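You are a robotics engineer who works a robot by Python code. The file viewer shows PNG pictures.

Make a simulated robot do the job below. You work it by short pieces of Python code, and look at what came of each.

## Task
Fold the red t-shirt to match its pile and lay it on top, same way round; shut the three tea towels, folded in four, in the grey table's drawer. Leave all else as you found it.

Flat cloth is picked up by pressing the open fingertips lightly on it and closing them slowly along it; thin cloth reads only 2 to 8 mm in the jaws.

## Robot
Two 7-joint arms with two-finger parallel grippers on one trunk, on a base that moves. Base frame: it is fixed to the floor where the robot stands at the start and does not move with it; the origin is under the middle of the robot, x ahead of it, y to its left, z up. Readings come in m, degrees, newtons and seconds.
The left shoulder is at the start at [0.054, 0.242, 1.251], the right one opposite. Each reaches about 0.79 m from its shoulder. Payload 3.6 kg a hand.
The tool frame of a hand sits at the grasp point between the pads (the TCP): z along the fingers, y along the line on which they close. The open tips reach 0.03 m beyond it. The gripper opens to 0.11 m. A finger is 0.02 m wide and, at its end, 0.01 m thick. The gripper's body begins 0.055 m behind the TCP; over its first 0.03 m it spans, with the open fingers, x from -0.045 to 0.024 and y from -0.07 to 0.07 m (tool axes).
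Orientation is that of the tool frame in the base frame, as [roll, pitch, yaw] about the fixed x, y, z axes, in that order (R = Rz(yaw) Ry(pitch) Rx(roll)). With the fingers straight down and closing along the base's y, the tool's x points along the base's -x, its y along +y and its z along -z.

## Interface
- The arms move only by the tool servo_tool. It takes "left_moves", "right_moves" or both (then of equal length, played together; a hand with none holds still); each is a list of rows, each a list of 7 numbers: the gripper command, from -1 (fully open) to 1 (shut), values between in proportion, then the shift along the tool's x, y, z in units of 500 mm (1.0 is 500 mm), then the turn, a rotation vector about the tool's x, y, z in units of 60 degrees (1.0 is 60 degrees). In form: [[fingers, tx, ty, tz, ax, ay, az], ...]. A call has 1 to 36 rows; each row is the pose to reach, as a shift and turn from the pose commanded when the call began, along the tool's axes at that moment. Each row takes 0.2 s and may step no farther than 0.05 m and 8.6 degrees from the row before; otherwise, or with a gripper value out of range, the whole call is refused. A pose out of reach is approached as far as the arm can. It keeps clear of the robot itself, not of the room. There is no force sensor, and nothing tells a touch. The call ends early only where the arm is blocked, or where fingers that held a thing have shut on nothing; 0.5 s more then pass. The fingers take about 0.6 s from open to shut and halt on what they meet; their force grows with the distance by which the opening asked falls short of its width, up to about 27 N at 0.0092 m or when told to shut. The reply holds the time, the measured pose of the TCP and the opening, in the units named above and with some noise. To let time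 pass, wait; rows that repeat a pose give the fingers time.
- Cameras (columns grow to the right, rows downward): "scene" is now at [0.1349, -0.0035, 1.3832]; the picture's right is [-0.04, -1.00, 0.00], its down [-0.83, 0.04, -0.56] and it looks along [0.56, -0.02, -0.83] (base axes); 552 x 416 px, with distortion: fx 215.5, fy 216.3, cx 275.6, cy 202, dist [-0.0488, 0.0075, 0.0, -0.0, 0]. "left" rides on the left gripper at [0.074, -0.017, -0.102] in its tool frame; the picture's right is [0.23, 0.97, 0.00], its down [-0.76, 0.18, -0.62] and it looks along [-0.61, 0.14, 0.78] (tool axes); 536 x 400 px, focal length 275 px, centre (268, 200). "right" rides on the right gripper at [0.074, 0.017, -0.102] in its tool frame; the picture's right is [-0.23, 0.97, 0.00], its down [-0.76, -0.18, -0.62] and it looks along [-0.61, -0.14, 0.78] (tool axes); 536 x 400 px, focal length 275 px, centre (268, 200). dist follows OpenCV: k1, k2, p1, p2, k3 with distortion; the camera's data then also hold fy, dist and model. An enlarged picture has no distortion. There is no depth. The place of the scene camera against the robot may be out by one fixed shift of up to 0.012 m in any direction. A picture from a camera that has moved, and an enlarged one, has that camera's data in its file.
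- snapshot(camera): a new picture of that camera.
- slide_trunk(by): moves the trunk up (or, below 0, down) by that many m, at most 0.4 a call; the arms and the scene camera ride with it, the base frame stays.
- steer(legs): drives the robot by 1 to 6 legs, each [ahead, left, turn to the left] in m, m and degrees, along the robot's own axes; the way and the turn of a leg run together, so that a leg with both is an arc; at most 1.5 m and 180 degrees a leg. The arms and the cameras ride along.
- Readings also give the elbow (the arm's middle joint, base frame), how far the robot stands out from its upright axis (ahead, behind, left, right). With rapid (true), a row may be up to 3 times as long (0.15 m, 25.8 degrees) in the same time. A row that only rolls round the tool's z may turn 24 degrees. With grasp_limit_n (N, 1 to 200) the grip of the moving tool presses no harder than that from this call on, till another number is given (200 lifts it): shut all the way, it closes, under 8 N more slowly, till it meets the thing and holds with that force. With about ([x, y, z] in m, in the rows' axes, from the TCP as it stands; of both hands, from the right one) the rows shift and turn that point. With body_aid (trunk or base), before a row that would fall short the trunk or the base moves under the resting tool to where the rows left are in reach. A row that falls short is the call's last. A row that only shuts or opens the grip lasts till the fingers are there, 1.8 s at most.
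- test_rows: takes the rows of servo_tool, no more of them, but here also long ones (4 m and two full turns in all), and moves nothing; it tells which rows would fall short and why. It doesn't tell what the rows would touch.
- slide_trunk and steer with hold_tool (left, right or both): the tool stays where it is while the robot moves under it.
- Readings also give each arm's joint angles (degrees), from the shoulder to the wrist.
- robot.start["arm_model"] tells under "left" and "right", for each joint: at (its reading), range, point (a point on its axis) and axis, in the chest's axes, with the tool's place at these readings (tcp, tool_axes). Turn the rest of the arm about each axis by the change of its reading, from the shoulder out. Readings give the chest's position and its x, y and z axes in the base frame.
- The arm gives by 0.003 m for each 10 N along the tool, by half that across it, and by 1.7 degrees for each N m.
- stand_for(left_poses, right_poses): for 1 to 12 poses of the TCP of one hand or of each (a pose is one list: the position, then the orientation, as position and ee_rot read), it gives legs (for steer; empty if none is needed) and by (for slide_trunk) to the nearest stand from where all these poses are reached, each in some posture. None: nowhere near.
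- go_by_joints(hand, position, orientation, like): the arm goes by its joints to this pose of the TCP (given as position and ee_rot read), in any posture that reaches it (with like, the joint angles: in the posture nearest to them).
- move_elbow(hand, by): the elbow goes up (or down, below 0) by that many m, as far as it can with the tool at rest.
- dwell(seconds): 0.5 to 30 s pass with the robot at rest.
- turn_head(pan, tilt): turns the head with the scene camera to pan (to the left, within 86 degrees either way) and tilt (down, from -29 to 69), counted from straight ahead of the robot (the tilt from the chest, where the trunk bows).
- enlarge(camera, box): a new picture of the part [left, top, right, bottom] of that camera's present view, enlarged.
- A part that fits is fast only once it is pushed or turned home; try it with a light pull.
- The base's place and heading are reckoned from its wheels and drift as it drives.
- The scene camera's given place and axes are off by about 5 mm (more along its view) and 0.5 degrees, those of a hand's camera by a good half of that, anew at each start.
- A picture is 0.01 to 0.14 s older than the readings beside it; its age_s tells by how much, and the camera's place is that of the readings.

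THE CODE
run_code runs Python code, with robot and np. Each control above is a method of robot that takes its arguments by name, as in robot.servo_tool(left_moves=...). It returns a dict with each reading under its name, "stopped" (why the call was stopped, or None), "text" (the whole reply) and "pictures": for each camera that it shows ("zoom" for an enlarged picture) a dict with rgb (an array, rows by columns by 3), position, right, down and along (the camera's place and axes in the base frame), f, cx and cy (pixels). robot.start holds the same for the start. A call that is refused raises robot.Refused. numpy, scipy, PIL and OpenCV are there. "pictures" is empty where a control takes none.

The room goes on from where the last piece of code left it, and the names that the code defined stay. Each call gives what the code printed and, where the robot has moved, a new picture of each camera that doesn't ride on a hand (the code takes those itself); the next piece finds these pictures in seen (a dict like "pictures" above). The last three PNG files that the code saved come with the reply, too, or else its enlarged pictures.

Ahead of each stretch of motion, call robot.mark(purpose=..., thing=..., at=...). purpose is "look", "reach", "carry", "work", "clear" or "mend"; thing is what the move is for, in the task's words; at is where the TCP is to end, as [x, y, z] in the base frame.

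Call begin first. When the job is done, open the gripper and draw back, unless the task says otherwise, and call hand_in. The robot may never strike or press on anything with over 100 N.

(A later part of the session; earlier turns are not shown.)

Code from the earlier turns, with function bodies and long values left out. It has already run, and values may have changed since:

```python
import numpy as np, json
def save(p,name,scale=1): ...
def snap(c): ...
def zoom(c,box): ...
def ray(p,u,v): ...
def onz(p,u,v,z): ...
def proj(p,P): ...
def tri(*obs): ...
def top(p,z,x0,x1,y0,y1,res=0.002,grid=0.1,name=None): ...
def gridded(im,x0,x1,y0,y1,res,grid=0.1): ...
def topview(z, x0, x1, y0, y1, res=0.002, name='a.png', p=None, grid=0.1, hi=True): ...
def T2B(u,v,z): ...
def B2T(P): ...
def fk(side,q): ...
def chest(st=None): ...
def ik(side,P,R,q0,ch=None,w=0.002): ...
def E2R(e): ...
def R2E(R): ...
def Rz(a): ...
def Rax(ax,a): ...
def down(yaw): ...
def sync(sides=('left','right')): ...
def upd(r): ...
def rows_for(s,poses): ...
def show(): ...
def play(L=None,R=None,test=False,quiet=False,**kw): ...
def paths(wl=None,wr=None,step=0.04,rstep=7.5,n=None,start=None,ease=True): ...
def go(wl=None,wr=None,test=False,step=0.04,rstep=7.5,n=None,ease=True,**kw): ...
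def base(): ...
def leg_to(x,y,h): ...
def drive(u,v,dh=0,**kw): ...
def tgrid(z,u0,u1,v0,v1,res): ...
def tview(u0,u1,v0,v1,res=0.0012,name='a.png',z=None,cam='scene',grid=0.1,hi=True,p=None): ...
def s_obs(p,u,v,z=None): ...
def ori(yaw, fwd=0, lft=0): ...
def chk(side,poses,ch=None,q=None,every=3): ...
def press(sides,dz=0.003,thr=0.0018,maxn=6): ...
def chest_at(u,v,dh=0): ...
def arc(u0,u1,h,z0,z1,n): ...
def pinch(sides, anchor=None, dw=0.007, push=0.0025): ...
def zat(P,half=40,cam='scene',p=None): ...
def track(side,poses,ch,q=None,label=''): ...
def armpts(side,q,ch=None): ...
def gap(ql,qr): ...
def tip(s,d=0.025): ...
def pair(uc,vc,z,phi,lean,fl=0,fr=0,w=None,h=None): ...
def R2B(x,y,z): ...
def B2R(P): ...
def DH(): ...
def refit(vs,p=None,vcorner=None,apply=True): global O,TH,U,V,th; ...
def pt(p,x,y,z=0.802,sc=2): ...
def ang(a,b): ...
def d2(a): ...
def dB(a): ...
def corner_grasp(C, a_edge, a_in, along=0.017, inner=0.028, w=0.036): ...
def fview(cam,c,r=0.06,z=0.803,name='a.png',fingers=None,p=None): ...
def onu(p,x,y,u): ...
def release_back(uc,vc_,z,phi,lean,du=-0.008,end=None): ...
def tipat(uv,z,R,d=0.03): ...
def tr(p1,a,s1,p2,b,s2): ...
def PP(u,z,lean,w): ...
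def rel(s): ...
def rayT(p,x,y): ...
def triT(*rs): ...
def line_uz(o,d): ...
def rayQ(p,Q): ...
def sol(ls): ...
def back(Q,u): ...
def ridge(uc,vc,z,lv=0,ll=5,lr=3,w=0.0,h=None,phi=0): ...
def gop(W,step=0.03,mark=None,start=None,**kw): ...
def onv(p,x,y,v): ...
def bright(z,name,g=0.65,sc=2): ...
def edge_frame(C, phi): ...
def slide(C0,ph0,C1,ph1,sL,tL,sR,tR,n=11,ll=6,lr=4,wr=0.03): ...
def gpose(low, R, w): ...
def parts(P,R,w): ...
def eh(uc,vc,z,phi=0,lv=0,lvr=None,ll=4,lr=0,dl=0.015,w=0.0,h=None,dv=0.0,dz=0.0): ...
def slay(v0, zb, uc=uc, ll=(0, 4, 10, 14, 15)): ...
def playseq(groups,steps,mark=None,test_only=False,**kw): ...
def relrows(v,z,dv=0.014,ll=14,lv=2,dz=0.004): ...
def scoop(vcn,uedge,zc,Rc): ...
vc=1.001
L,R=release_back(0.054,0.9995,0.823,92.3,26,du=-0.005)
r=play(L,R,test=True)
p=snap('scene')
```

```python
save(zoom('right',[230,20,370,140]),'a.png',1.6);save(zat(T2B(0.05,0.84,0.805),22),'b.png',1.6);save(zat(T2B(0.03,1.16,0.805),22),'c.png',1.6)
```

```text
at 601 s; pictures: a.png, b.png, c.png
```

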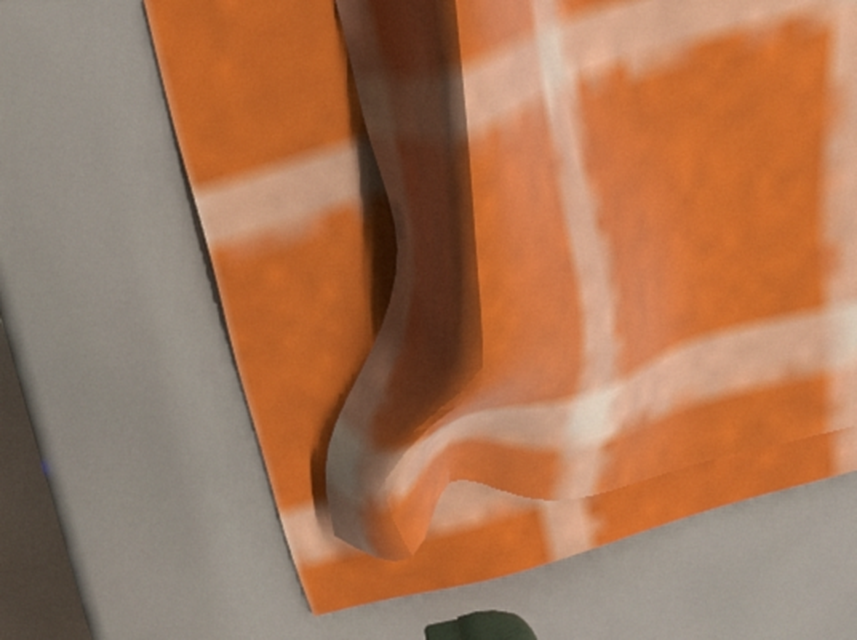

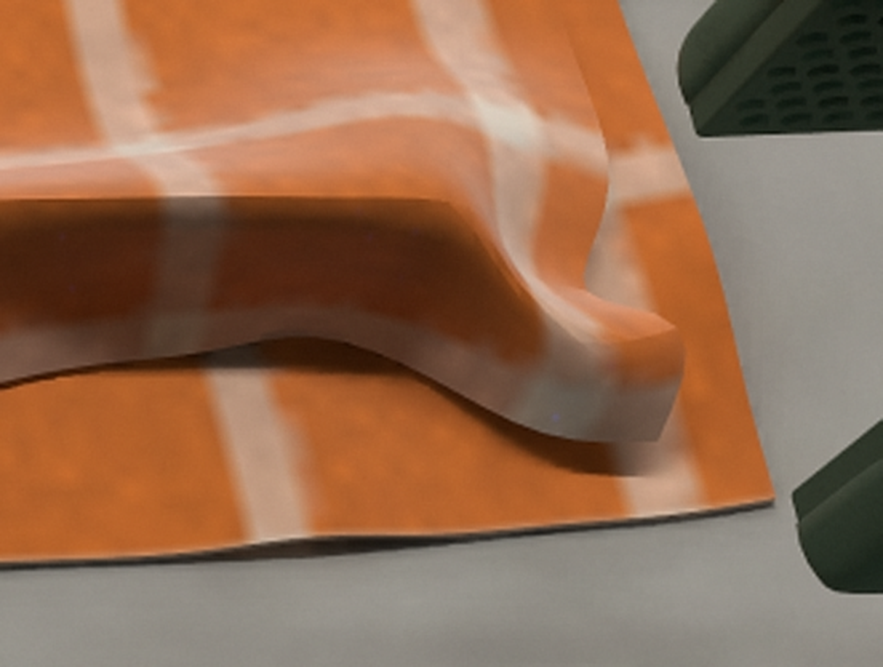

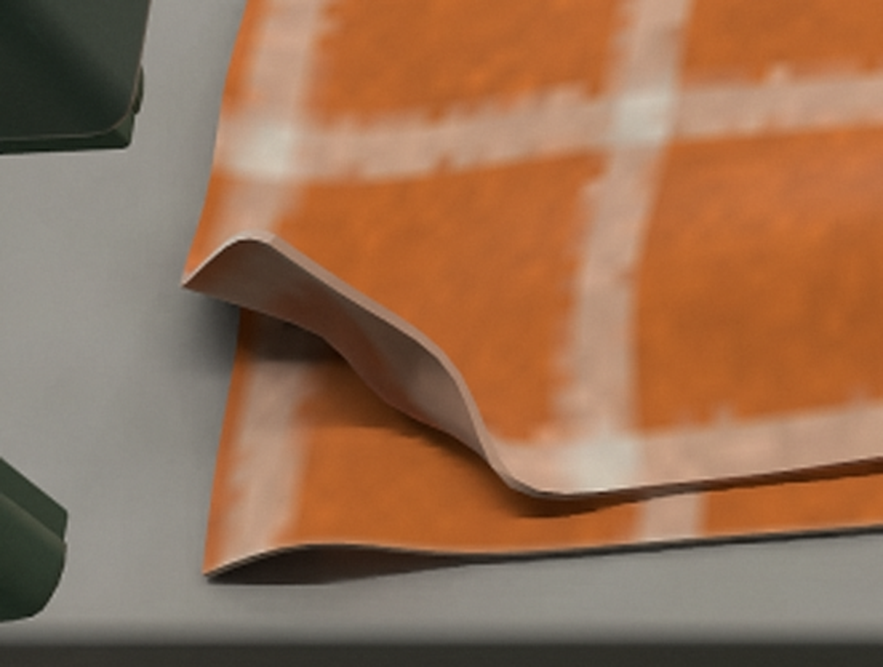

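```python
zr=zoom('right',[230,20,370,140]);zs=zat(T2B(0.05,0.84,0.805),22)
print(zr['rgb'].shape,zs['rgb'].shape)
k=1/1.6
pts={'crest2':((195,198),(465,100)),'hem2':((175,355),(365,112)),'stripeX2':((135,148),(553,62)),'stripeX1':((512,128),(598,420)),'crestbend':((448,202),(482,370)),'topcorner':((657,442),(335,540)),'sidecrest':((682,330),(410,558)),'notch':((585,285),(455,482)),'botcorner':((775,500),(314,612)),'hemmid':((310,337),(398,250)),'sideX':((608,180),(585,497))}
for n,(a,b) in pts.items():
    try: print(n,triT(zs,(a[0]*k,a[1]*k),zr,(b[0]*k,b[1]*k)))
    except Exception as e: print(n,'ERR',e)
```

```text
(400, 536, 3) (417, 552, 3)
crest2 ERR too many values to unpack (expected 2)
hem2 ERR too many values to unpack (expected 2)
stripeX2 ERR too many values to unpack (expected 2)
stripeX1 ERR too many values to unpack (expected 2)
crestbend ERR too many values to unpack (expected 2)
topcorner ERR too many values to unpack (expected 2)
sidecrest ERR too many values to unpack (expected 2)
notch ERR too many values to unpack (expected 2)
botcorner ERR too many values to unpack (expected 2)
hemmid ERR too many values to unpack (expected 2)
sideX ERR too many values to unpack (expected 2)
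at 601 s; pictures: 1401_zoom.png, 1403_zoom.png
```

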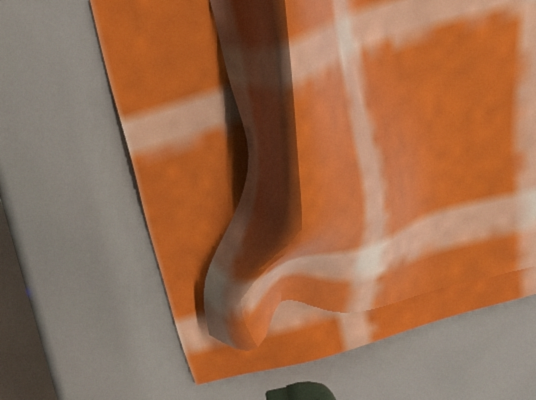

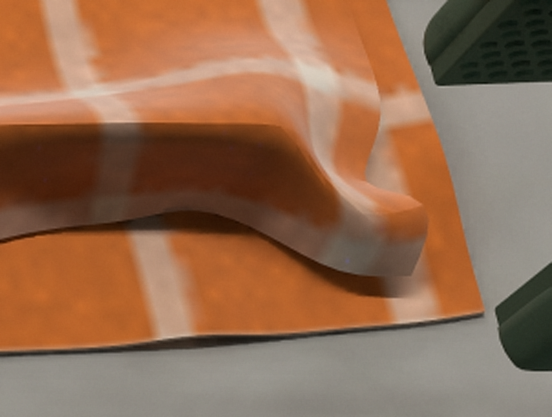

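```python
for n,(a,b) in pts.items():
    print(n,triT(rayT(zs,a[0]*k,a[1]*k),rayT(zr,b[0]*k,b[1]*k)))
```

```text
crest2 (array([0.0588, 0.8671, 0.8194]), [0.003, 0.003])
hem2 (array([0.0508, 0.865 , 0.7945]), [0.0035, 0.0035])
stripeX2 (array([0.074 , 0.867 , 0.8015]), [0.004, 0.004])
stripeX1 (array([0.0723, 0.8258, 0.8134]), [0.0028, 0.0028])
crestbend (array([0.0555, 0.8402, 0.827 ]), [0.0031, 0.0031])
topcorner (array([0.0356, 0.8154, 0.8075]), [0.0029, 0.0029])
sidecrest (array([0.0444, 0.8144, 0.8183]), [0.0023, 0.0023])
notch (array([0.0527, 0.8214, 0.8124]), [0.0027, 0.0027])
botcorner (array([0.031 , 0.802 , 0.8018]), [0.0022, 0.0022])
hemmid (array([0.0518, 0.8492, 0.7982]), [0.0036, 0.0036])
sideX (array([0.0732, 0.81  , 0.7992]), [0.0029, 0.0029])
at 601 s; pictures: none, as the robot has not moved
```

```python
Rl=ori(64,0);dd=d2(-26);c=np.array([0.028,1.172])
def nf(a,z):
    q=c+(a+0.022)*dd
    return (T2B(q[0],q[1],z+0.03),Rl,0.034)
W=[nf(0.030,0.84),nf(0.030,0.815),nf(0.018,0.8095),nf(-0.008,0.8085),nf(-0.010,0.8015)]
L,_=paths(W,None,step=0.016)
L+= [nf(-0.010,0.812),nf(-0.010,0.835),nf(-0.008,0.865)]
r=play(L,None,test=True);print(len(L))
if 'every row' in r['text']:
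    robot.mark(purpose='mend',thing='orange tea towel',at=[float(x) for x in W[-1][0]])
    play(L,None)
p=snap('scene')
tview(-0.1,0.4,0.7,1.3,0.0007,'a.png',grid=0.05,p=p,z=0.803)
save(snap('left'),'c.png',1.5)
```

```text
every row is in reach
15
left B [0.8121 0.7045 0.894 ] T [0.0415 1.165  0.894 ] rot [179.9, -0.1, 50.5] w 0.0336 err [ 0.7 -1.  -1. ] q [102.0, 44.8, -99.6, 128.1, 114.7, -99.2, -1.8]
right B [0.7096 0.3761 0.9025] T [0.0182 0.8218 0.9025] rot [174.7, -0.2, 78.6] w 0.0344 err [ 0.3 -0.2 -0.4] q [117.4, 48.2, -115.8, 137.9, -123.8, 86.1, -27.8]
at 604 s; pictures: scene, a.png, c.png
```

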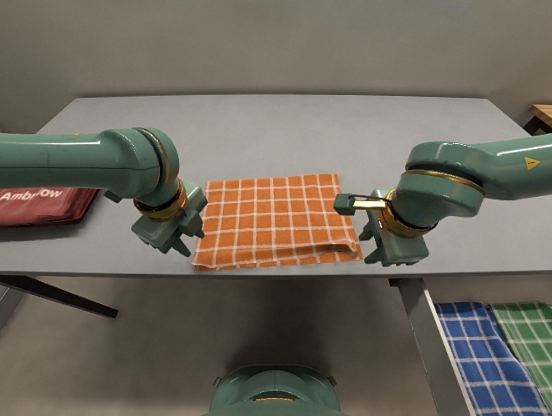

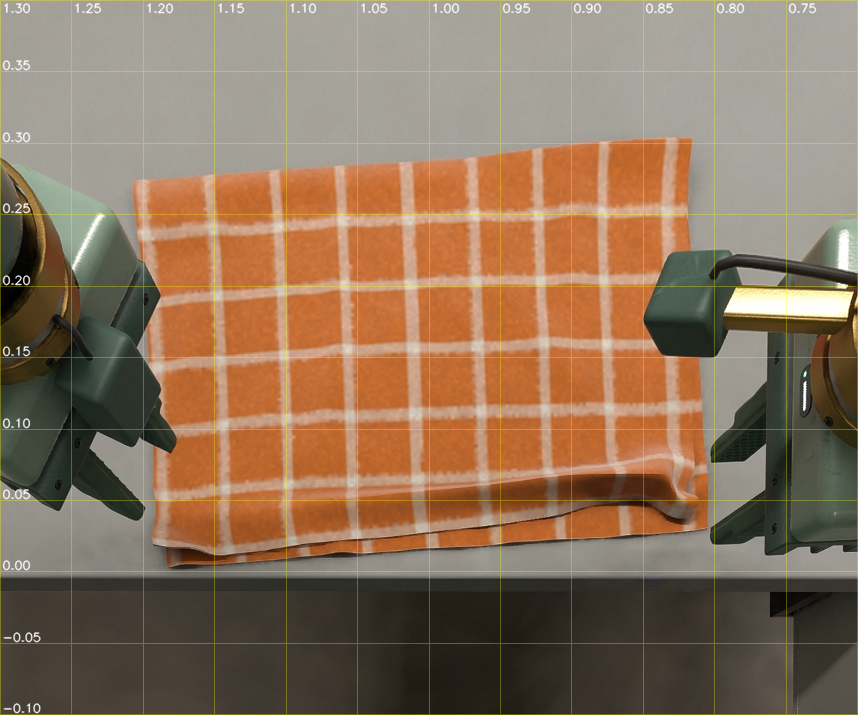

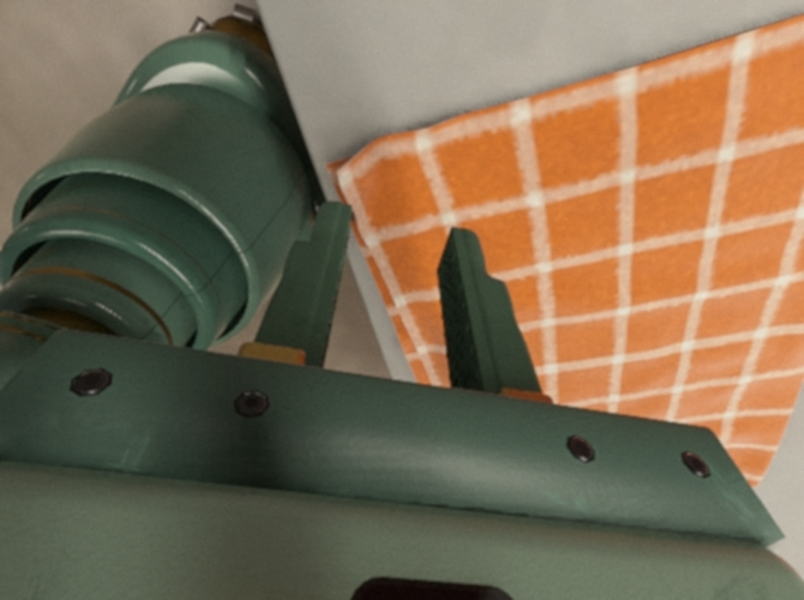

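```python
robot.mark(purpose='reach',thing='orange tea towel',at=[float(x) for x in T2B(0.29,0.838,0.83)])
drive(-0.29,1.07,-37)
p=snap('scene');refit(np.r_[np.arange(1.22,1.4,0.03),np.arange(0.1,0.55,0.04),np.arange(0.8,1.15,0.05)],p,apply=False)
show()
tview(-0.1,0.4,0.7,1.3,0.0007,'a.png',grid=0.05,p=p,z=0.803)
```

```text
leg [  0.041   0.087 -36.654] stopped None base T [-0.29   1.074  0.   ] dh -37.3
edge fit: u0 -0.0213, turn -1.23 deg, n 15/25, res 0.0096
left B [0.8455 0.4879 0.8939] T [0.1244 0.9622 0.8939] rot [180.0, -0.1, 13.3] w 0.0336 err [0. 0. 0.] q [102.0, 44.7, -99.7, 128.0, 114.8, -99.2, -1.8]
right B [0.5653 0.2885 0.9024] T [-0.1018  0.703   0.9024] rot [174.7, -0.2, 41.4] w 0.0344 err [0. 0. 0.] q [117.5, 48.2, -115.8, 137.9, -123.8, 86.1, -27.8]
at 606 s; pictures: scene, a.png
```

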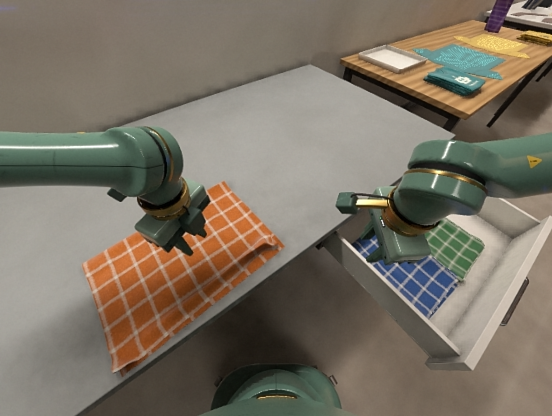

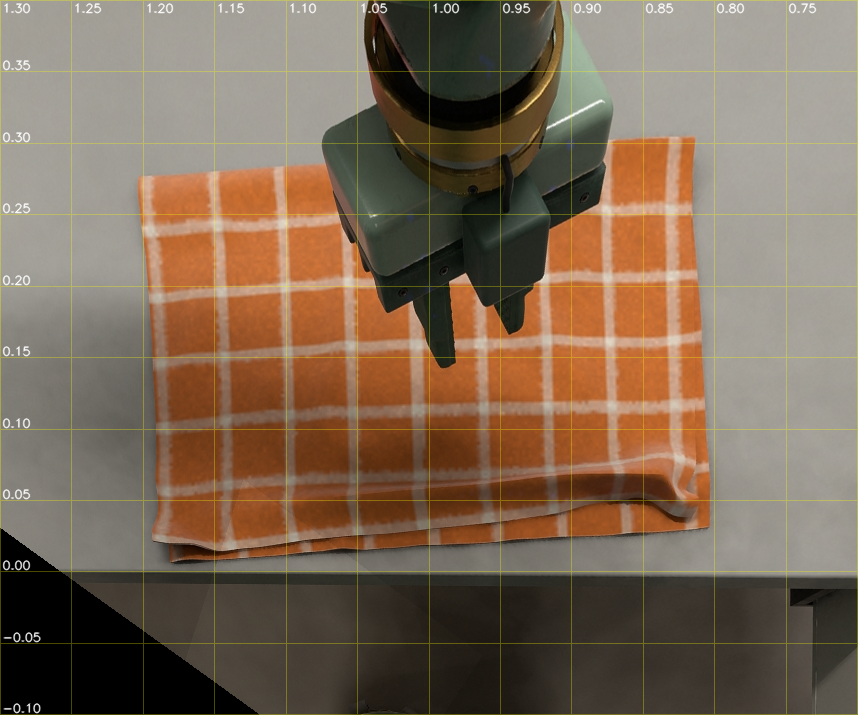

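```python
refit(np.arange(0.70,1.23,0.03),p)
im=tview(-0.05,0.35,0.72,0.95,0.0004,'a.png',grid=0.02,p=p,z=0.803)
C0=(0.033,0.804);ph0=2.2;ln=0.274
E0=edge_frame(C0,ph0)
Rl=Rz(ph0)@ori(0,6);Rr=Rz(ph0)@ori(0,4)
wl=[(tipat(E0(ln-0.013,0.022),0.845,Rl),Rl,0.034)];wr=[(tipat(E0(0.062,0.024),0.85,Rr),Rr,0.03)]
L,R=paths(wl,wr,step=0.035)
r=play(L,R,test=True);chk('left',L);chk('right',R)
```

```text
edge fit: u0 -0.0060, turn -0.36 deg, n 17/18, res 0.0005
every row is in reach
left 0 [0.13 0.96 0.89] [102.  44. -99. 126. 115. -99.  -4.] 0.0 0.0
left 3 [0.19 0.91 0.89] [  99.   39.  -97.  111.  115. -101.  -22.] 0.0 0.0
left 6 [0.25 0.87 0.88] [  96.   32.  -93.   92.  113. -103.  -42.] 0.0 0.0
left 9 [0.29 0.84 0.87] [  95.   25.  -91.   76.  111. -102.  -58.] 0.0 0.0
right 0 [-0.09  0.71  0.9 ] [ 116.   46. -115.  136. -124.   86.  -25.] 0.0 0.0
right 3 [-0.03  0.75  0.89] [ 110.   32. -108.  125. -122.   88.   -4.] 0.0 0.0
right 6 [0.04 0.8  0.89] [ 104.   18. -103.  110. -122.   91.   13.] 0.0 0.0
right 9 [0.09 0.83 0.88] [ 101.    8. -100.   97. -122.   93.   23.] 0.0 0.0
at 606 s; pictures: scene, a.png
```

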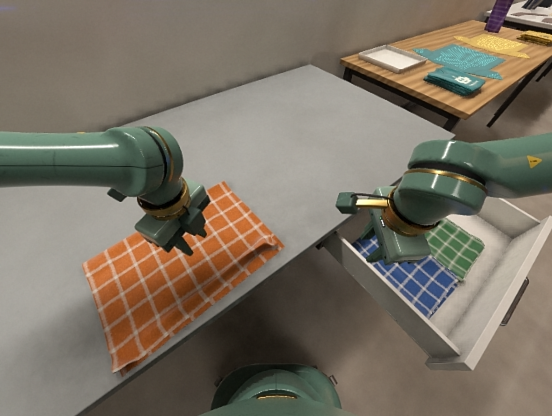

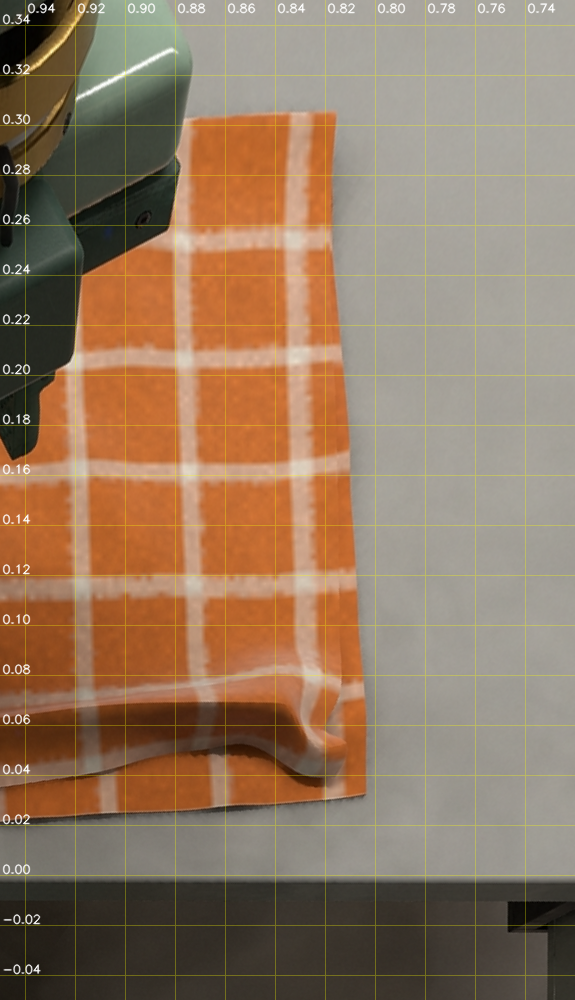

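```python
robot.mark(purpose='reach',thing='orange tea towel',at=[float(x) for x in L[-1][0]])
play(L,R)
fview('left',(0.285,0.835),0.06,z=0.805,name='a.png',fingers=[(E0(ln-0.013,0.022),ph0+90,0.034)])
fview('right',(0.06,0.83),0.07,z=0.803,name='b.png',fingers=[(E0(0.062,0.024),ph0+90,0.03)])
save(snap('left'),'c.png',1.5)
```

```text
left B [0.9755 0.3246 0.8754] T [0.2895 0.8354 0.8754] rot [-179.9, -6.0, -11.5] w 0.0336 err [-0.4 -0.4  0.6] q [94.5, 25.3, -90.3, 75.8, 110.7, -103.1, -57.4]
right B [0.7821 0.3671 0.8793] T [0.0916 0.8305 0.8793] rot [-179.9, -3.9, -11.5] w 0.0314 err [-0.3  0.3 -0.6] q [100.8, 8.0, -99.7, 97.0, -122.8, 92.9, 22.8]
at 609 s; pictures: scene, a.png, b.png, c.png
```

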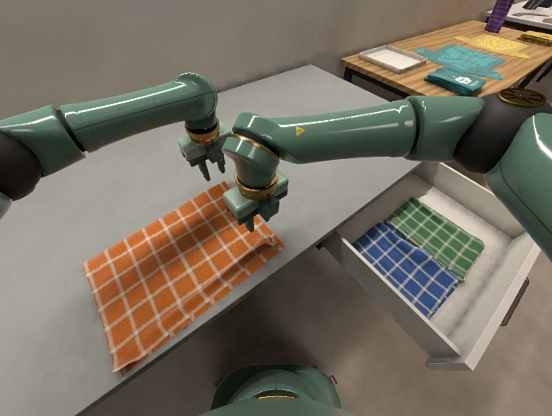

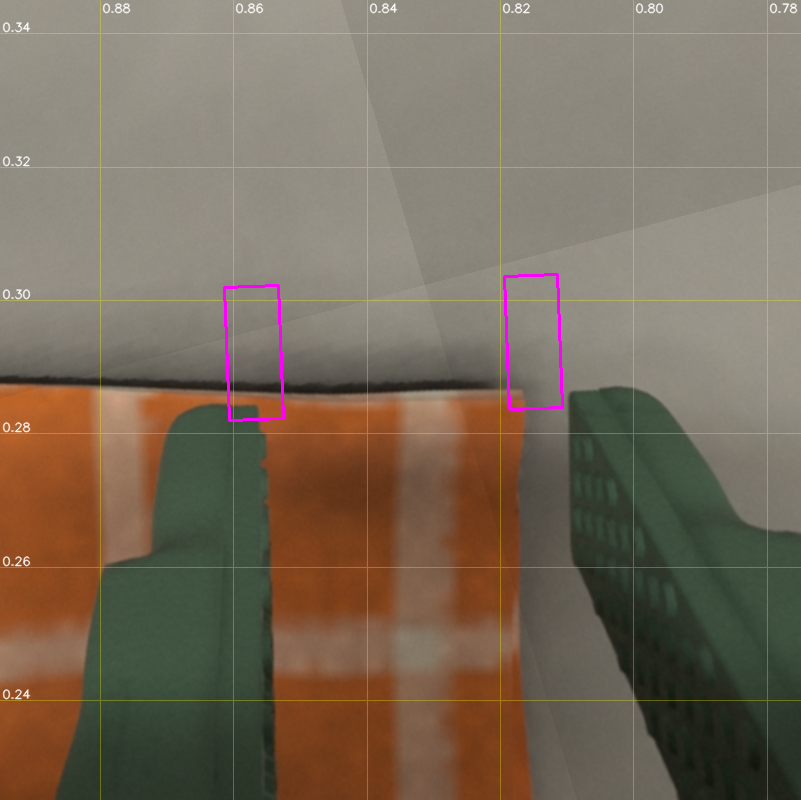

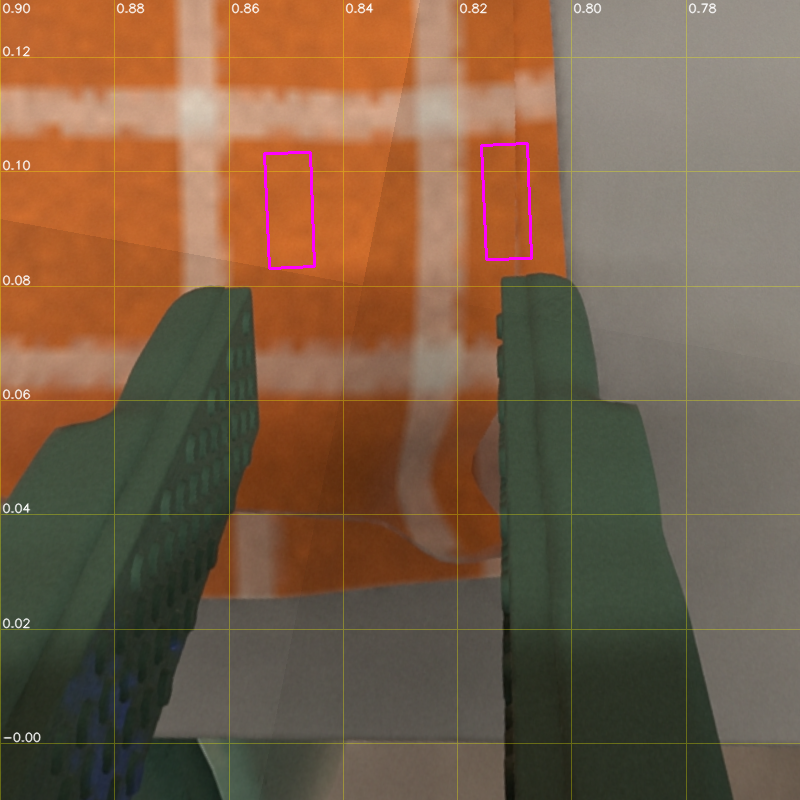

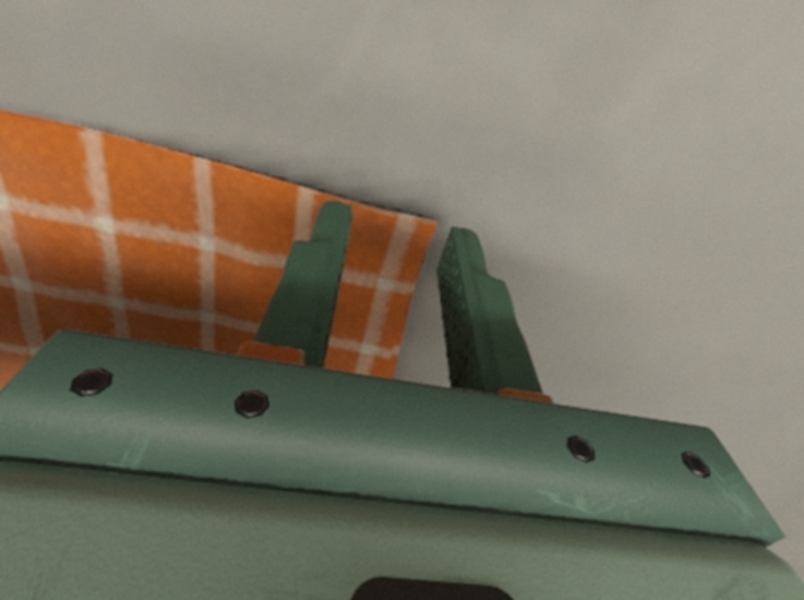

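```python
C0=(0.031,0.801);ph0=3.5;E0=edge_frame(C0,ph0);sL,tL,sR,tR=0.253,0.023,0.064,0.028
Rl=Rz(ph0)@ori(0,6);Rr=Rz(ph0)@ori(0,4)
robot.mark(purpose='reach',thing='orange tea towel',at=[float(x) for x in tipat(E0(sL,tL),0.7995,Rl)])
go([(tipat(E0(sL,tL),0.823,Rl),Rl,0.034),(tipat(E0(sL,tL),0.7995,Rl),Rl,0.034)],[(tipat(E0(sR,tR),0.823,Rr),Rr,0.03),(tipat(E0(sR,tR),0.7998,Rr),Rr,0.03)],step=0.014)
pinch(['left'],anchor={'left':dB(ph0+90)},push=0.003,dw=0.006)
save(zoom('left',[190,70,350,190]),'a.png',1.5);save(zat(T2B(0.28,0.85,0.81),30),'b.png',1.5)
```

```text
left B [0.9655 0.3308 0.8316] T [0.2784 0.839  0.8316] rot [180.0, -6.0, -10.5] w 0.0334 err [-0.7 -0.   2.3] q [89.7, 25.1, -91.0, 76.5, 104.9, -98.4, -56.8]
right B [0.781  0.3694 0.8314] T [0.09   0.8325 0.8314] rot [179.8, -4.1, -10.3] w 0.0276 err [-1.1  0.   1.7] q [95.8, 7.0, -103.1, 94.8, -126.3, 88.5, 23.7]
left B [0.9674 0.345  0.8317] T [0.2768 0.8533 0.8317] rot [-179.9, -5.8, -10.1] w 0.0032 err [-1.4 -0.6  2.4] q [89.7, 28.0, -91.2, 80.3, 105.0, -98.6, -55.2]
right B [0.7814 0.3694 0.8314] T [0.0904 0.8326 0.8314] rot [179.7, -4.1, -10.3] w 0.0306 err [-0.7  0.   1.7] q [95.8, 6.9, -103.1, 94.7, -126.4, 88.5, 23.7]
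at 613 s; pictures: scene, a.png, b.png
```

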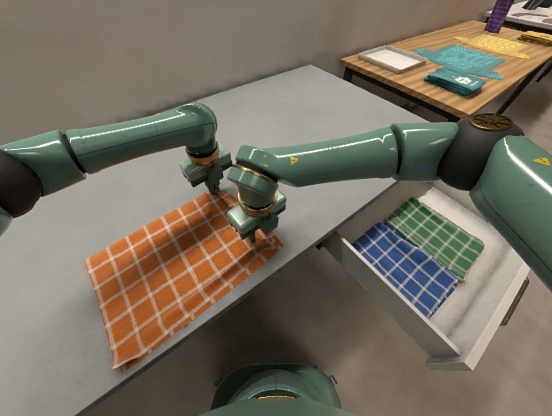

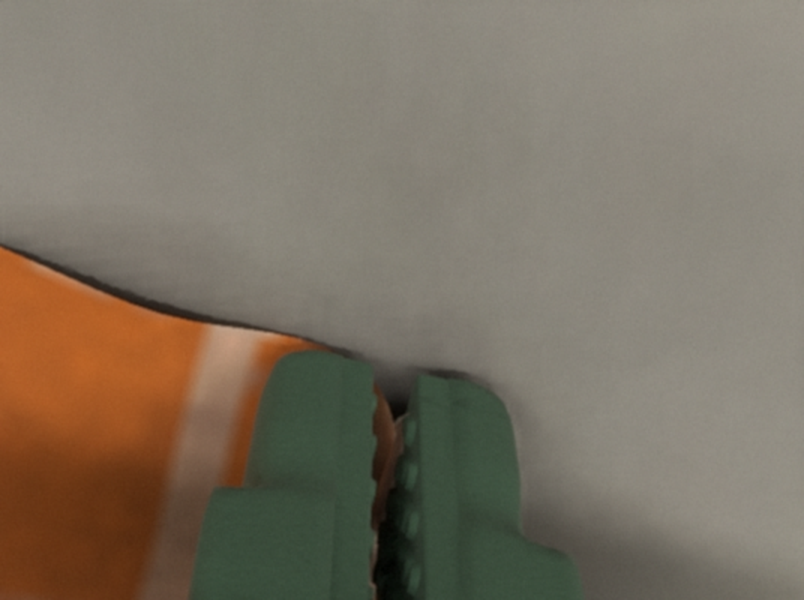

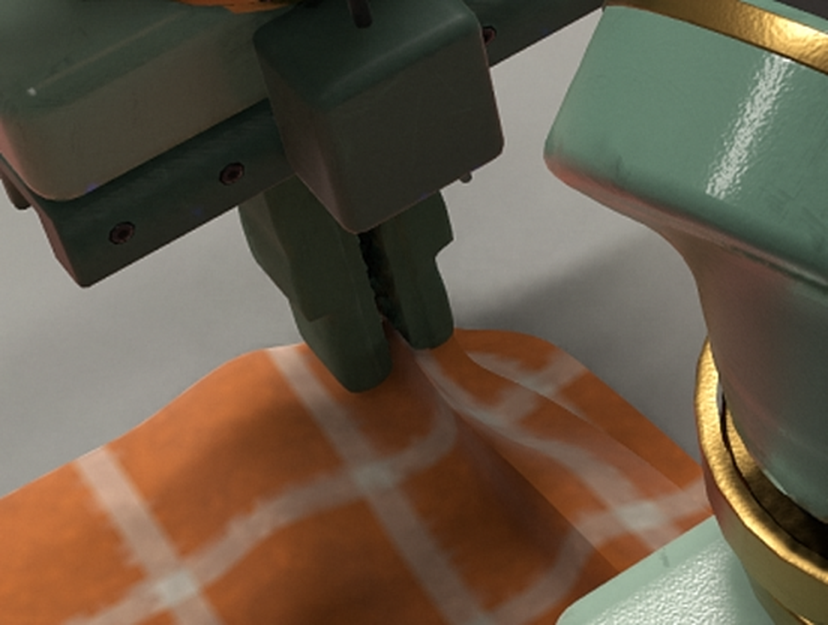

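```python
C1=(-0.041,0.789);ph1=-14
L,R=slide(C0,ph0,C1,ph1,sL,tL+0.015,sR,tR,n=9)
G=gpose((-0.03,C1[1]-0.05,0.815),Rz(-14)@ori(0,0,48),0.07)
up=(R[-1][0]+np.array([0,0,0.022]),R[-1][1],0.034)
mid=(T2B(-0.005,C1[1]-0.02,0.872),Rz(-14)@ori(0,2,22),0.05)
_,R2=paths(None,[up,mid,G],step=0.025,start={'right':list(R[-1])})
LL=L+[L[-1]]*len(R2);RR=R+R2
r=play(LL,RR,test=True);print(len(RR));print(parts(*G))
chk('right',RR)
```

```text
every row is in reach
19
{'lowtip': [-0.02, 0.737, 0.815], 'lowtip_out': [-0.022, 0.73, 0.808], 'lowbase': [-0.036, 0.665, 0.854], 'uptip': [-0.019, 0.784, 0.867], 'body': [-0.028, 0.649, 0.846], 'body2': [-0.033, 0.628, 0.866], 'cam': [0.027, 0.625, 0.923]}
right 0 [0.09 0.83 0.83] [  95.    7. -103.   95. -127.   88.   24.] 0.0 0.0
right 3 [0.06 0.82 0.83] [  95.   12. -103.  102. -129.   90.   33.] 0.0 0.0
right 6 [0.04 0.81 0.83] [  95.   17. -103.  108. -132.   91.   42.] 0.0 0.0
right 9 [0.03 0.8  0.84] [  96.   19. -102.  111. -132.   93.   45.] 0.0 0.0
right 12 [0.01 0.78 0.87] [  92.   32.  -94.  116. -122.   85.   36.] 0.0 0.0
right 15 [-0.02  0.75  0.87] [  82.   46.  -85.  115. -102.   74.   18.] 0.0 0.0
right 18 [-0.03  0.74  0.86] [ 73.  51. -80. 109. -86.  71.   1.] 0.0 0.0
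at 613 s; pictures: scene
```

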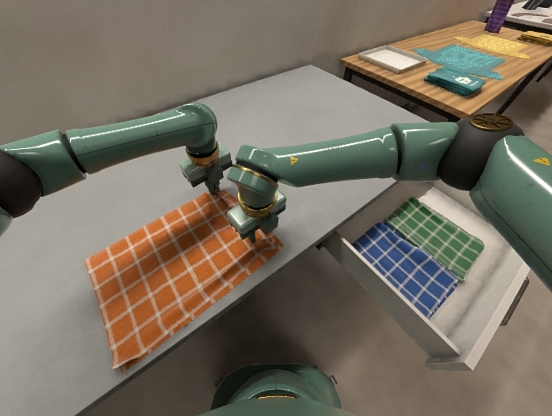

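```python
robot.mark(purpose='work',thing='orange tea towel',at=[float(x) for x in R[-1][0]])
play(L,R)
p=snap('scene')
tview(-0.1,0.4,0.65,1.25,0.0007,'a.png',grid=0.05,p=p,z=0.802)
fview('scene',(-0.02,0.82),0.06,z=0.80,name='b.png',p=p)
fview('right',(-0.01,0.81),0.06,z=0.80,name='c.png')
```

```text
left B [0.882  0.2759 0.8353] T [0.2104 0.7658 0.8353] rot [-180.0, -5.8, -27.5] w 0.003 err [-0.2  0.4  0.5] q [89.1, 12.2, -89.7, 71.5, 104.2, -100.2, -65.4]
right B [0.7119 0.3545 0.8313] T [0.0264 0.8015 0.8313] rot [179.9, -4.0, -27.5] w 0.0304 err [0.6 0.2 1.6] q [94.9, 18.6, -103.1, 111.0, -132.9, 91.9, 44.6]
at 615 s; pictures: scene, a.png, b.png, c.png
```

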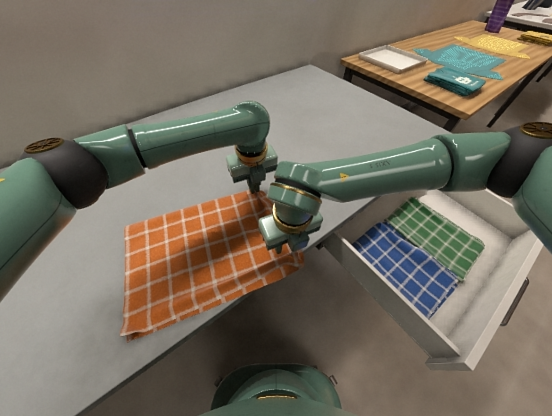

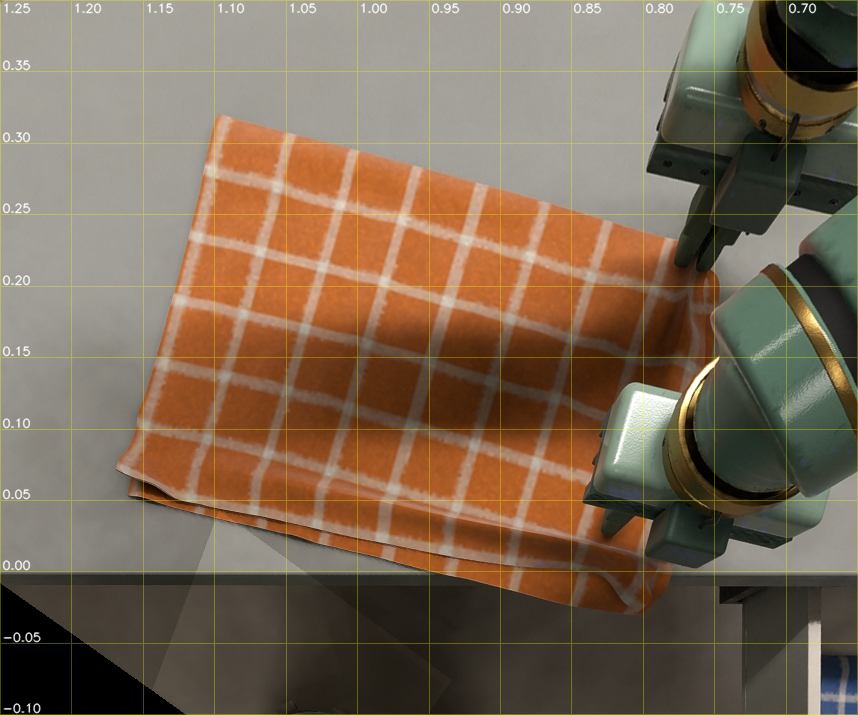

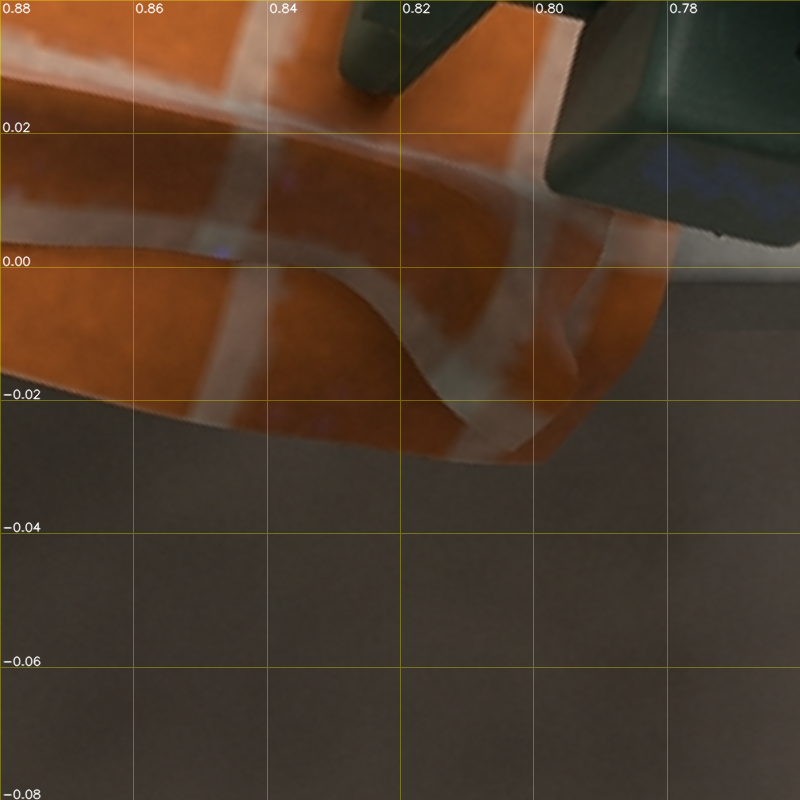

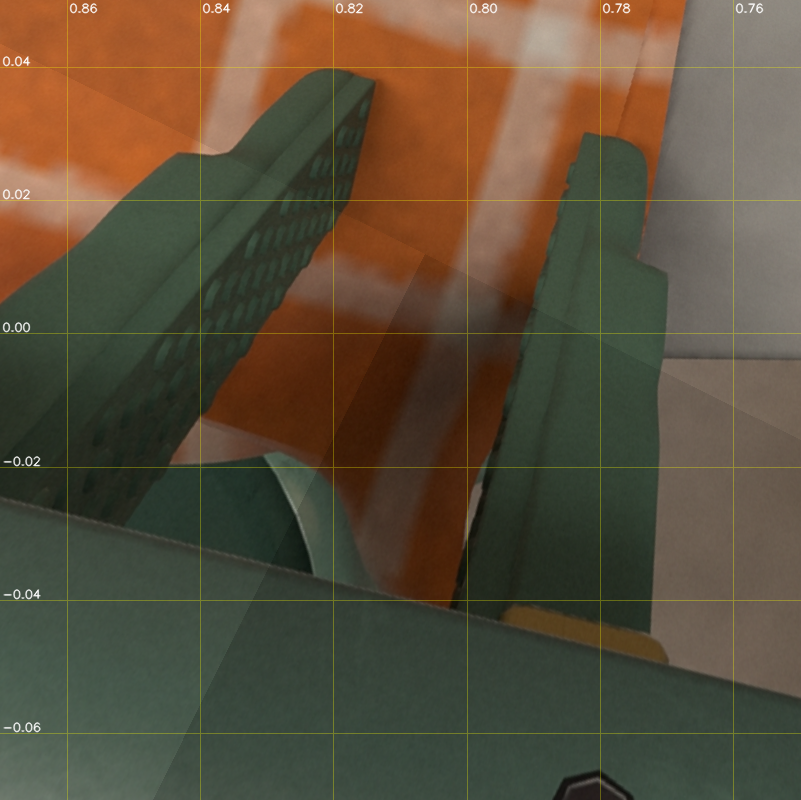

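```python
C2=(-0.034,0.7875)
L,R=slide(C1,ph1,C2,ph1,sL,tL+0.015,sR,tR,n=5)
L=[L[2],L[4]];R=[R[2],R[4]]
up=(R[-1][0]+np.array([0,0,0.028]),R[-1][1],0.034)
mid=(T2B(0.0,C1[1]-0.025,0.876),Rz(-14)@ori(0,2,22),0.05)
_,R2=paths(None,[up,mid,G],step=0.025,start={'right':list(R[-1])})
LL=L+[L[-1]]*len(R2);RR=R+R2
r=play(LL,RR,test=True)
if 'every row' in r['text']:
    robot.mark(purpose='reach',thing='orange tea towel',at=[float(x) for x in G[0]])
    play(LL,RR)
p=snap('scene');pr=snap('right')
fview('scene',(-0.02,0.81),0.06,z=0.80,name='a.png',p=p)
save(pr,'b.png',1.5)
zr=zat(T2B(-0.02,0.795,0.79),60,'right',pr);save(zr,'c.png',1.6)
```

```text
every row is in reach
left B [0.888  0.2721 0.8355] T [0.2171 0.7635 0.8355] rot [-179.9, -5.8, -27.4] w 0.003 err [-0.6 -0.2  0.7] q [89.1, 11.8, -89.3, 69.5, 104.1, -100.1, -67.0]
right B [0.6417 0.3082 0.8615] T [-0.0307  0.7398  0.8615] rot [-132.1, -0.2, -27.8] w 0.0707 err [-1.  -0.1  0.4] q [72.8, 51.5, -79.8, 109.9, -86.4, 71.2, 0.8]
at 619 s; pictures: scene, a.png, b.png, c.png
```

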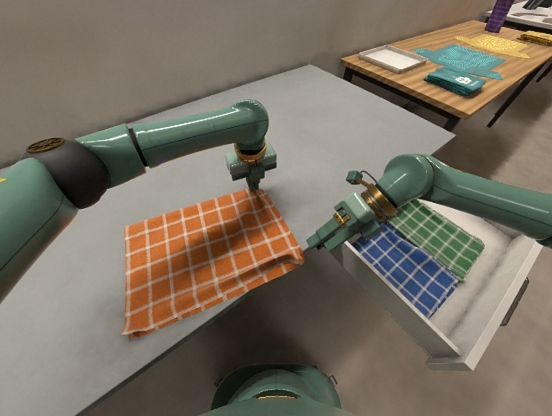

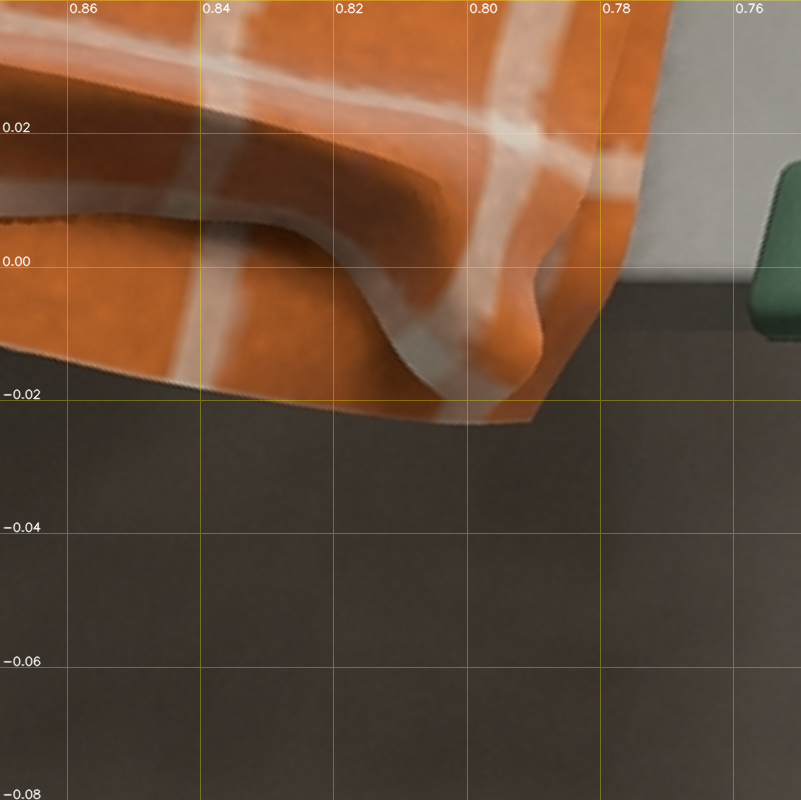

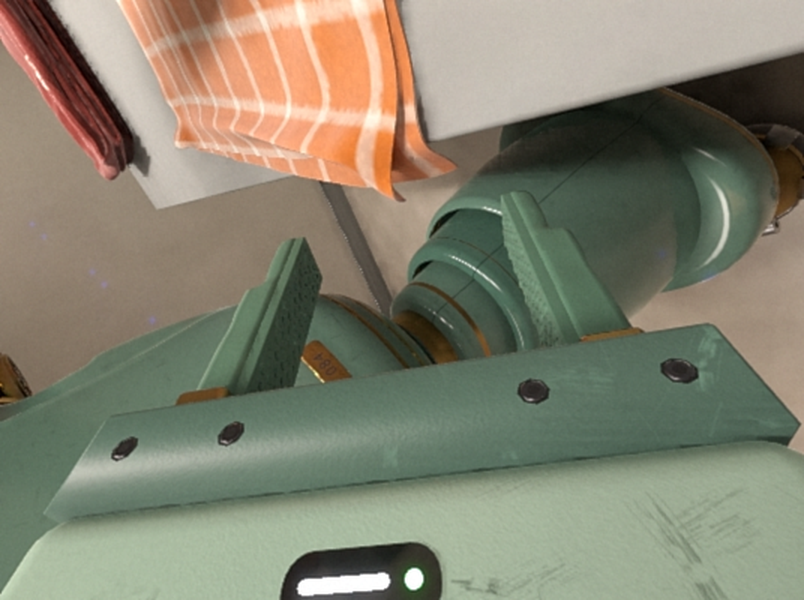

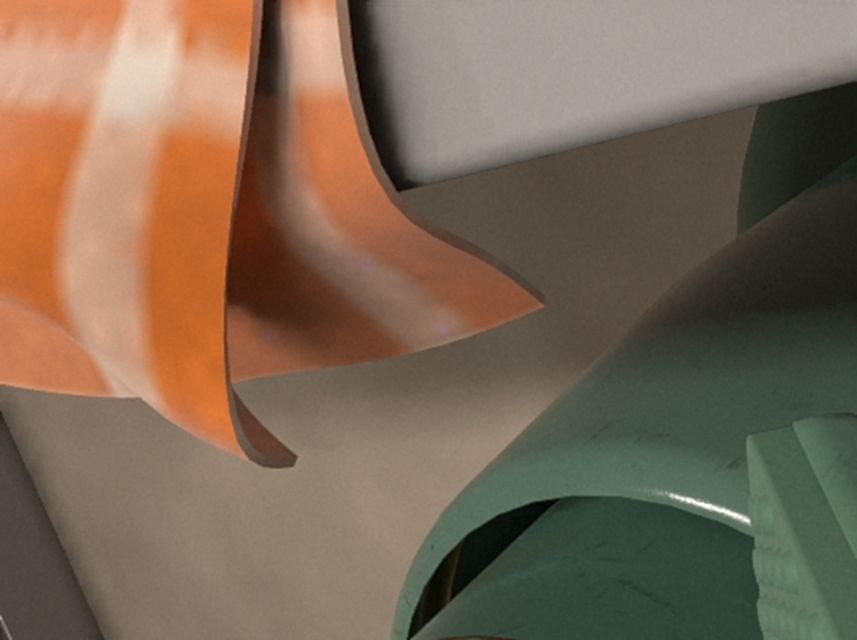

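```python
o=B2T(p['position'])
def sray(u,v,z=0.80):
    d=np.array([u,v,z])-o;return (o,d/np.linalg.norm(d))
k=1/1.6
print('bot',triT(sray(-0.023,0.7905),rayT(zr,543*k,303*k)))
print('top',triT(sray(-0.020,0.797),rayT(zr,297*k,457*k)))
print('topcrest',triT(sray(-0.012,0.789),rayT(zr,245*k,455*k)))
for px in[(402,188),(600,141),(850,82)]:
    oo,d=rayT(zr,px[0]*k,px[1]*k);print('edge',(oo+d*(0.80-oo[2])/d[2]).round(4))
for px in[(345,0),(360,110),(398,195)]:
    oo,d=rayT(zr,px[0]*k,px[1]*k);print('side',(oo+d*(0.802-oo[2])/d[2]).round(4))
print(B2T(zr['position']))
oo,d=rayT(zr,543*k,303*k)
for z in(0.79,0.785,0.78,0.775,0.77):print((oo+d*(z-oo[2])/d[2]).round(4))
```

```text
bot (array([-0.0205,  0.7846,  0.7848]), [0.0013, 0.0013])
top (array([-0.0241,  0.7994,  0.8087]), [0.0019, 0.0019])
topcrest (array([-0.0193,  0.7947,  0.8176]), [0.0026, 0.0026])
edge [-0.0049  0.7799  0.8   ]
edge [-0.0051  0.755   0.8   ]
edge [-0.0053  0.7307  0.8   ]
side [0.0113 0.7763 0.802 ]
side [0.0027 0.7793 0.802 ]
side [-0.005   0.7783  0.802 ]
[0.01848044 0.63613799 0.9181    ]
[-0.0201  0.7782  0.79  ]
[-0.0216  0.7838  0.785 ]
[-0.0231  0.7893  0.78  ]
[-0.0246  0.7949  0.775 ]
[-0.0261  0.8004  0.77  ]
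at 619 s; pictures: none, as the robot has not moved
```

```python
Rc=Rz(-10)@ori(0,0,47);f_=Rc[:,2]
G0=gpose((-0.0188,0.811,0.757),Rc,0.088);Gp=(G0[0]-0.045*f_,Rc,0.088)
G1=gpose((-0.0205,0.811,0.776),Rc,0.075);G2=gpose((-0.0195,0.812,0.793),Rc,0.06)
for g in(Gp,G0,G1,G2):print(parts(*g))
_,Ra=paths(None,[Gp,G0],step=0.018)
_,Rb=paths(None,[G1,G2],step=0.012,start={'right':list(Ra[-1])})
r=play(None,Ra+Rb,test=True);print(len(Ra),len(Rb));chk('right',Ra+Rb)
```

```text
{'lowtip': [-0.015, 0.777, 0.788], 'lowtip_out': [-0.016, 0.77, 0.78], 'lowbase': [-0.025, 0.705, 0.828], 'uptip': [-0.014, 0.838, 0.852], 'body': [-0.015, 0.696, 0.827], 'body2': [-0.019, 0.674, 0.847], 'cam': [0.042, 0.677, 0.904]}
{'lowtip': [-0.009, 0.809, 0.757], 'lowtip_out': [-0.01, 0.803, 0.75], 'lowbase': [-0.02, 0.738, 0.797], 'uptip': [-0.008, 0.87, 0.821], 'body': [-0.009, 0.728, 0.796], 'body2': [-0.013, 0.707, 0.816], 'cam': [0.048, 0.71, 0.873]}
{'lowtip': [-0.011, 0.809, 0.776], 'lowtip_out': [-0.012, 0.803, 0.769], 'lowbase': [-0.021, 0.738, 0.816], 'uptip': [-0.012, 0.861, 0.831], 'body': [-0.012, 0.724, 0.81], 'body2': [-0.015, 0.702, 0.831], 'cam': [0.045, 0.705, 0.888]}
{'lowtip': [-0.01, 0.81, 0.793], 'lowtip_out': [-0.011, 0.804, 0.786], 'lowbase': [-0.02, 0.739, 0.833], 'uptip': [-0.012, 0.852, 0.837], 'body': [-0.011, 0.72, 0.822], 'body2': [-0.015, 0.698, 0.842], 'cam': [0.045, 0.701, 0.899]}
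every row is in reach
8 5
right 0 [-0.03  0.75  0.86] [ 73.  51. -80. 110. -87.  71.   1.] 0.0 0.0
right 3 [-0.02  0.78  0.84] [ 72.  45. -83. 110. -91.  69.   5.] 0.0 0.0
right 6 [-0.02  0.82  0.81] [ 69.  41. -85. 109. -95.  64.   9.] 0.0 0.0
right 9 [-0.02  0.82  0.82] [ 69.  41. -85. 110. -95.  65.  10.] 0.0 0.0
right 12 [-0.02  0.81  0.84] [ 71.  42. -84. 112. -94.  66.  10.] 0.0 0.0
at 619 s; pictures: scene
```

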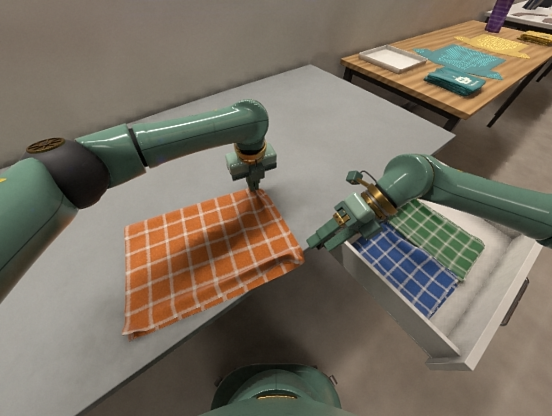

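```python
robot.mark(purpose='reach',thing='orange tea towel',at=[float(x) for x in G2[0]])
play(None,Ra+Rb)
pr=snap('right');save(pr,'a.png',1.5);save(zoom('right',[230,50,410,185]),'b.png',1.6);save(zat(T2B(-0.015,0.80,0.81),22),'c.png',1.5)
```

```text
left B [0.8881 0.2721 0.8354] T [0.2172 0.7636 0.8354] rot [-179.9, -5.8, -27.4] w 0.003 err [-0.5 -0.2  0.6] q [89.0, 11.8, -89.3, 69.5, 104.1, -100.1, -67.0]
right B [0.6678 0.3742 0.8357] T [-0.0211  0.8101  0.8357] rot [-133.0, -0.2, -23.7] w 0.0604 err [-1.4 -0.1  0.3] q [70.8, 42.4, -83.4, 112.1, -94.4, 66.4, 10.1]
at 621 s; pictures: scene, a.png, b.png, c.png
```

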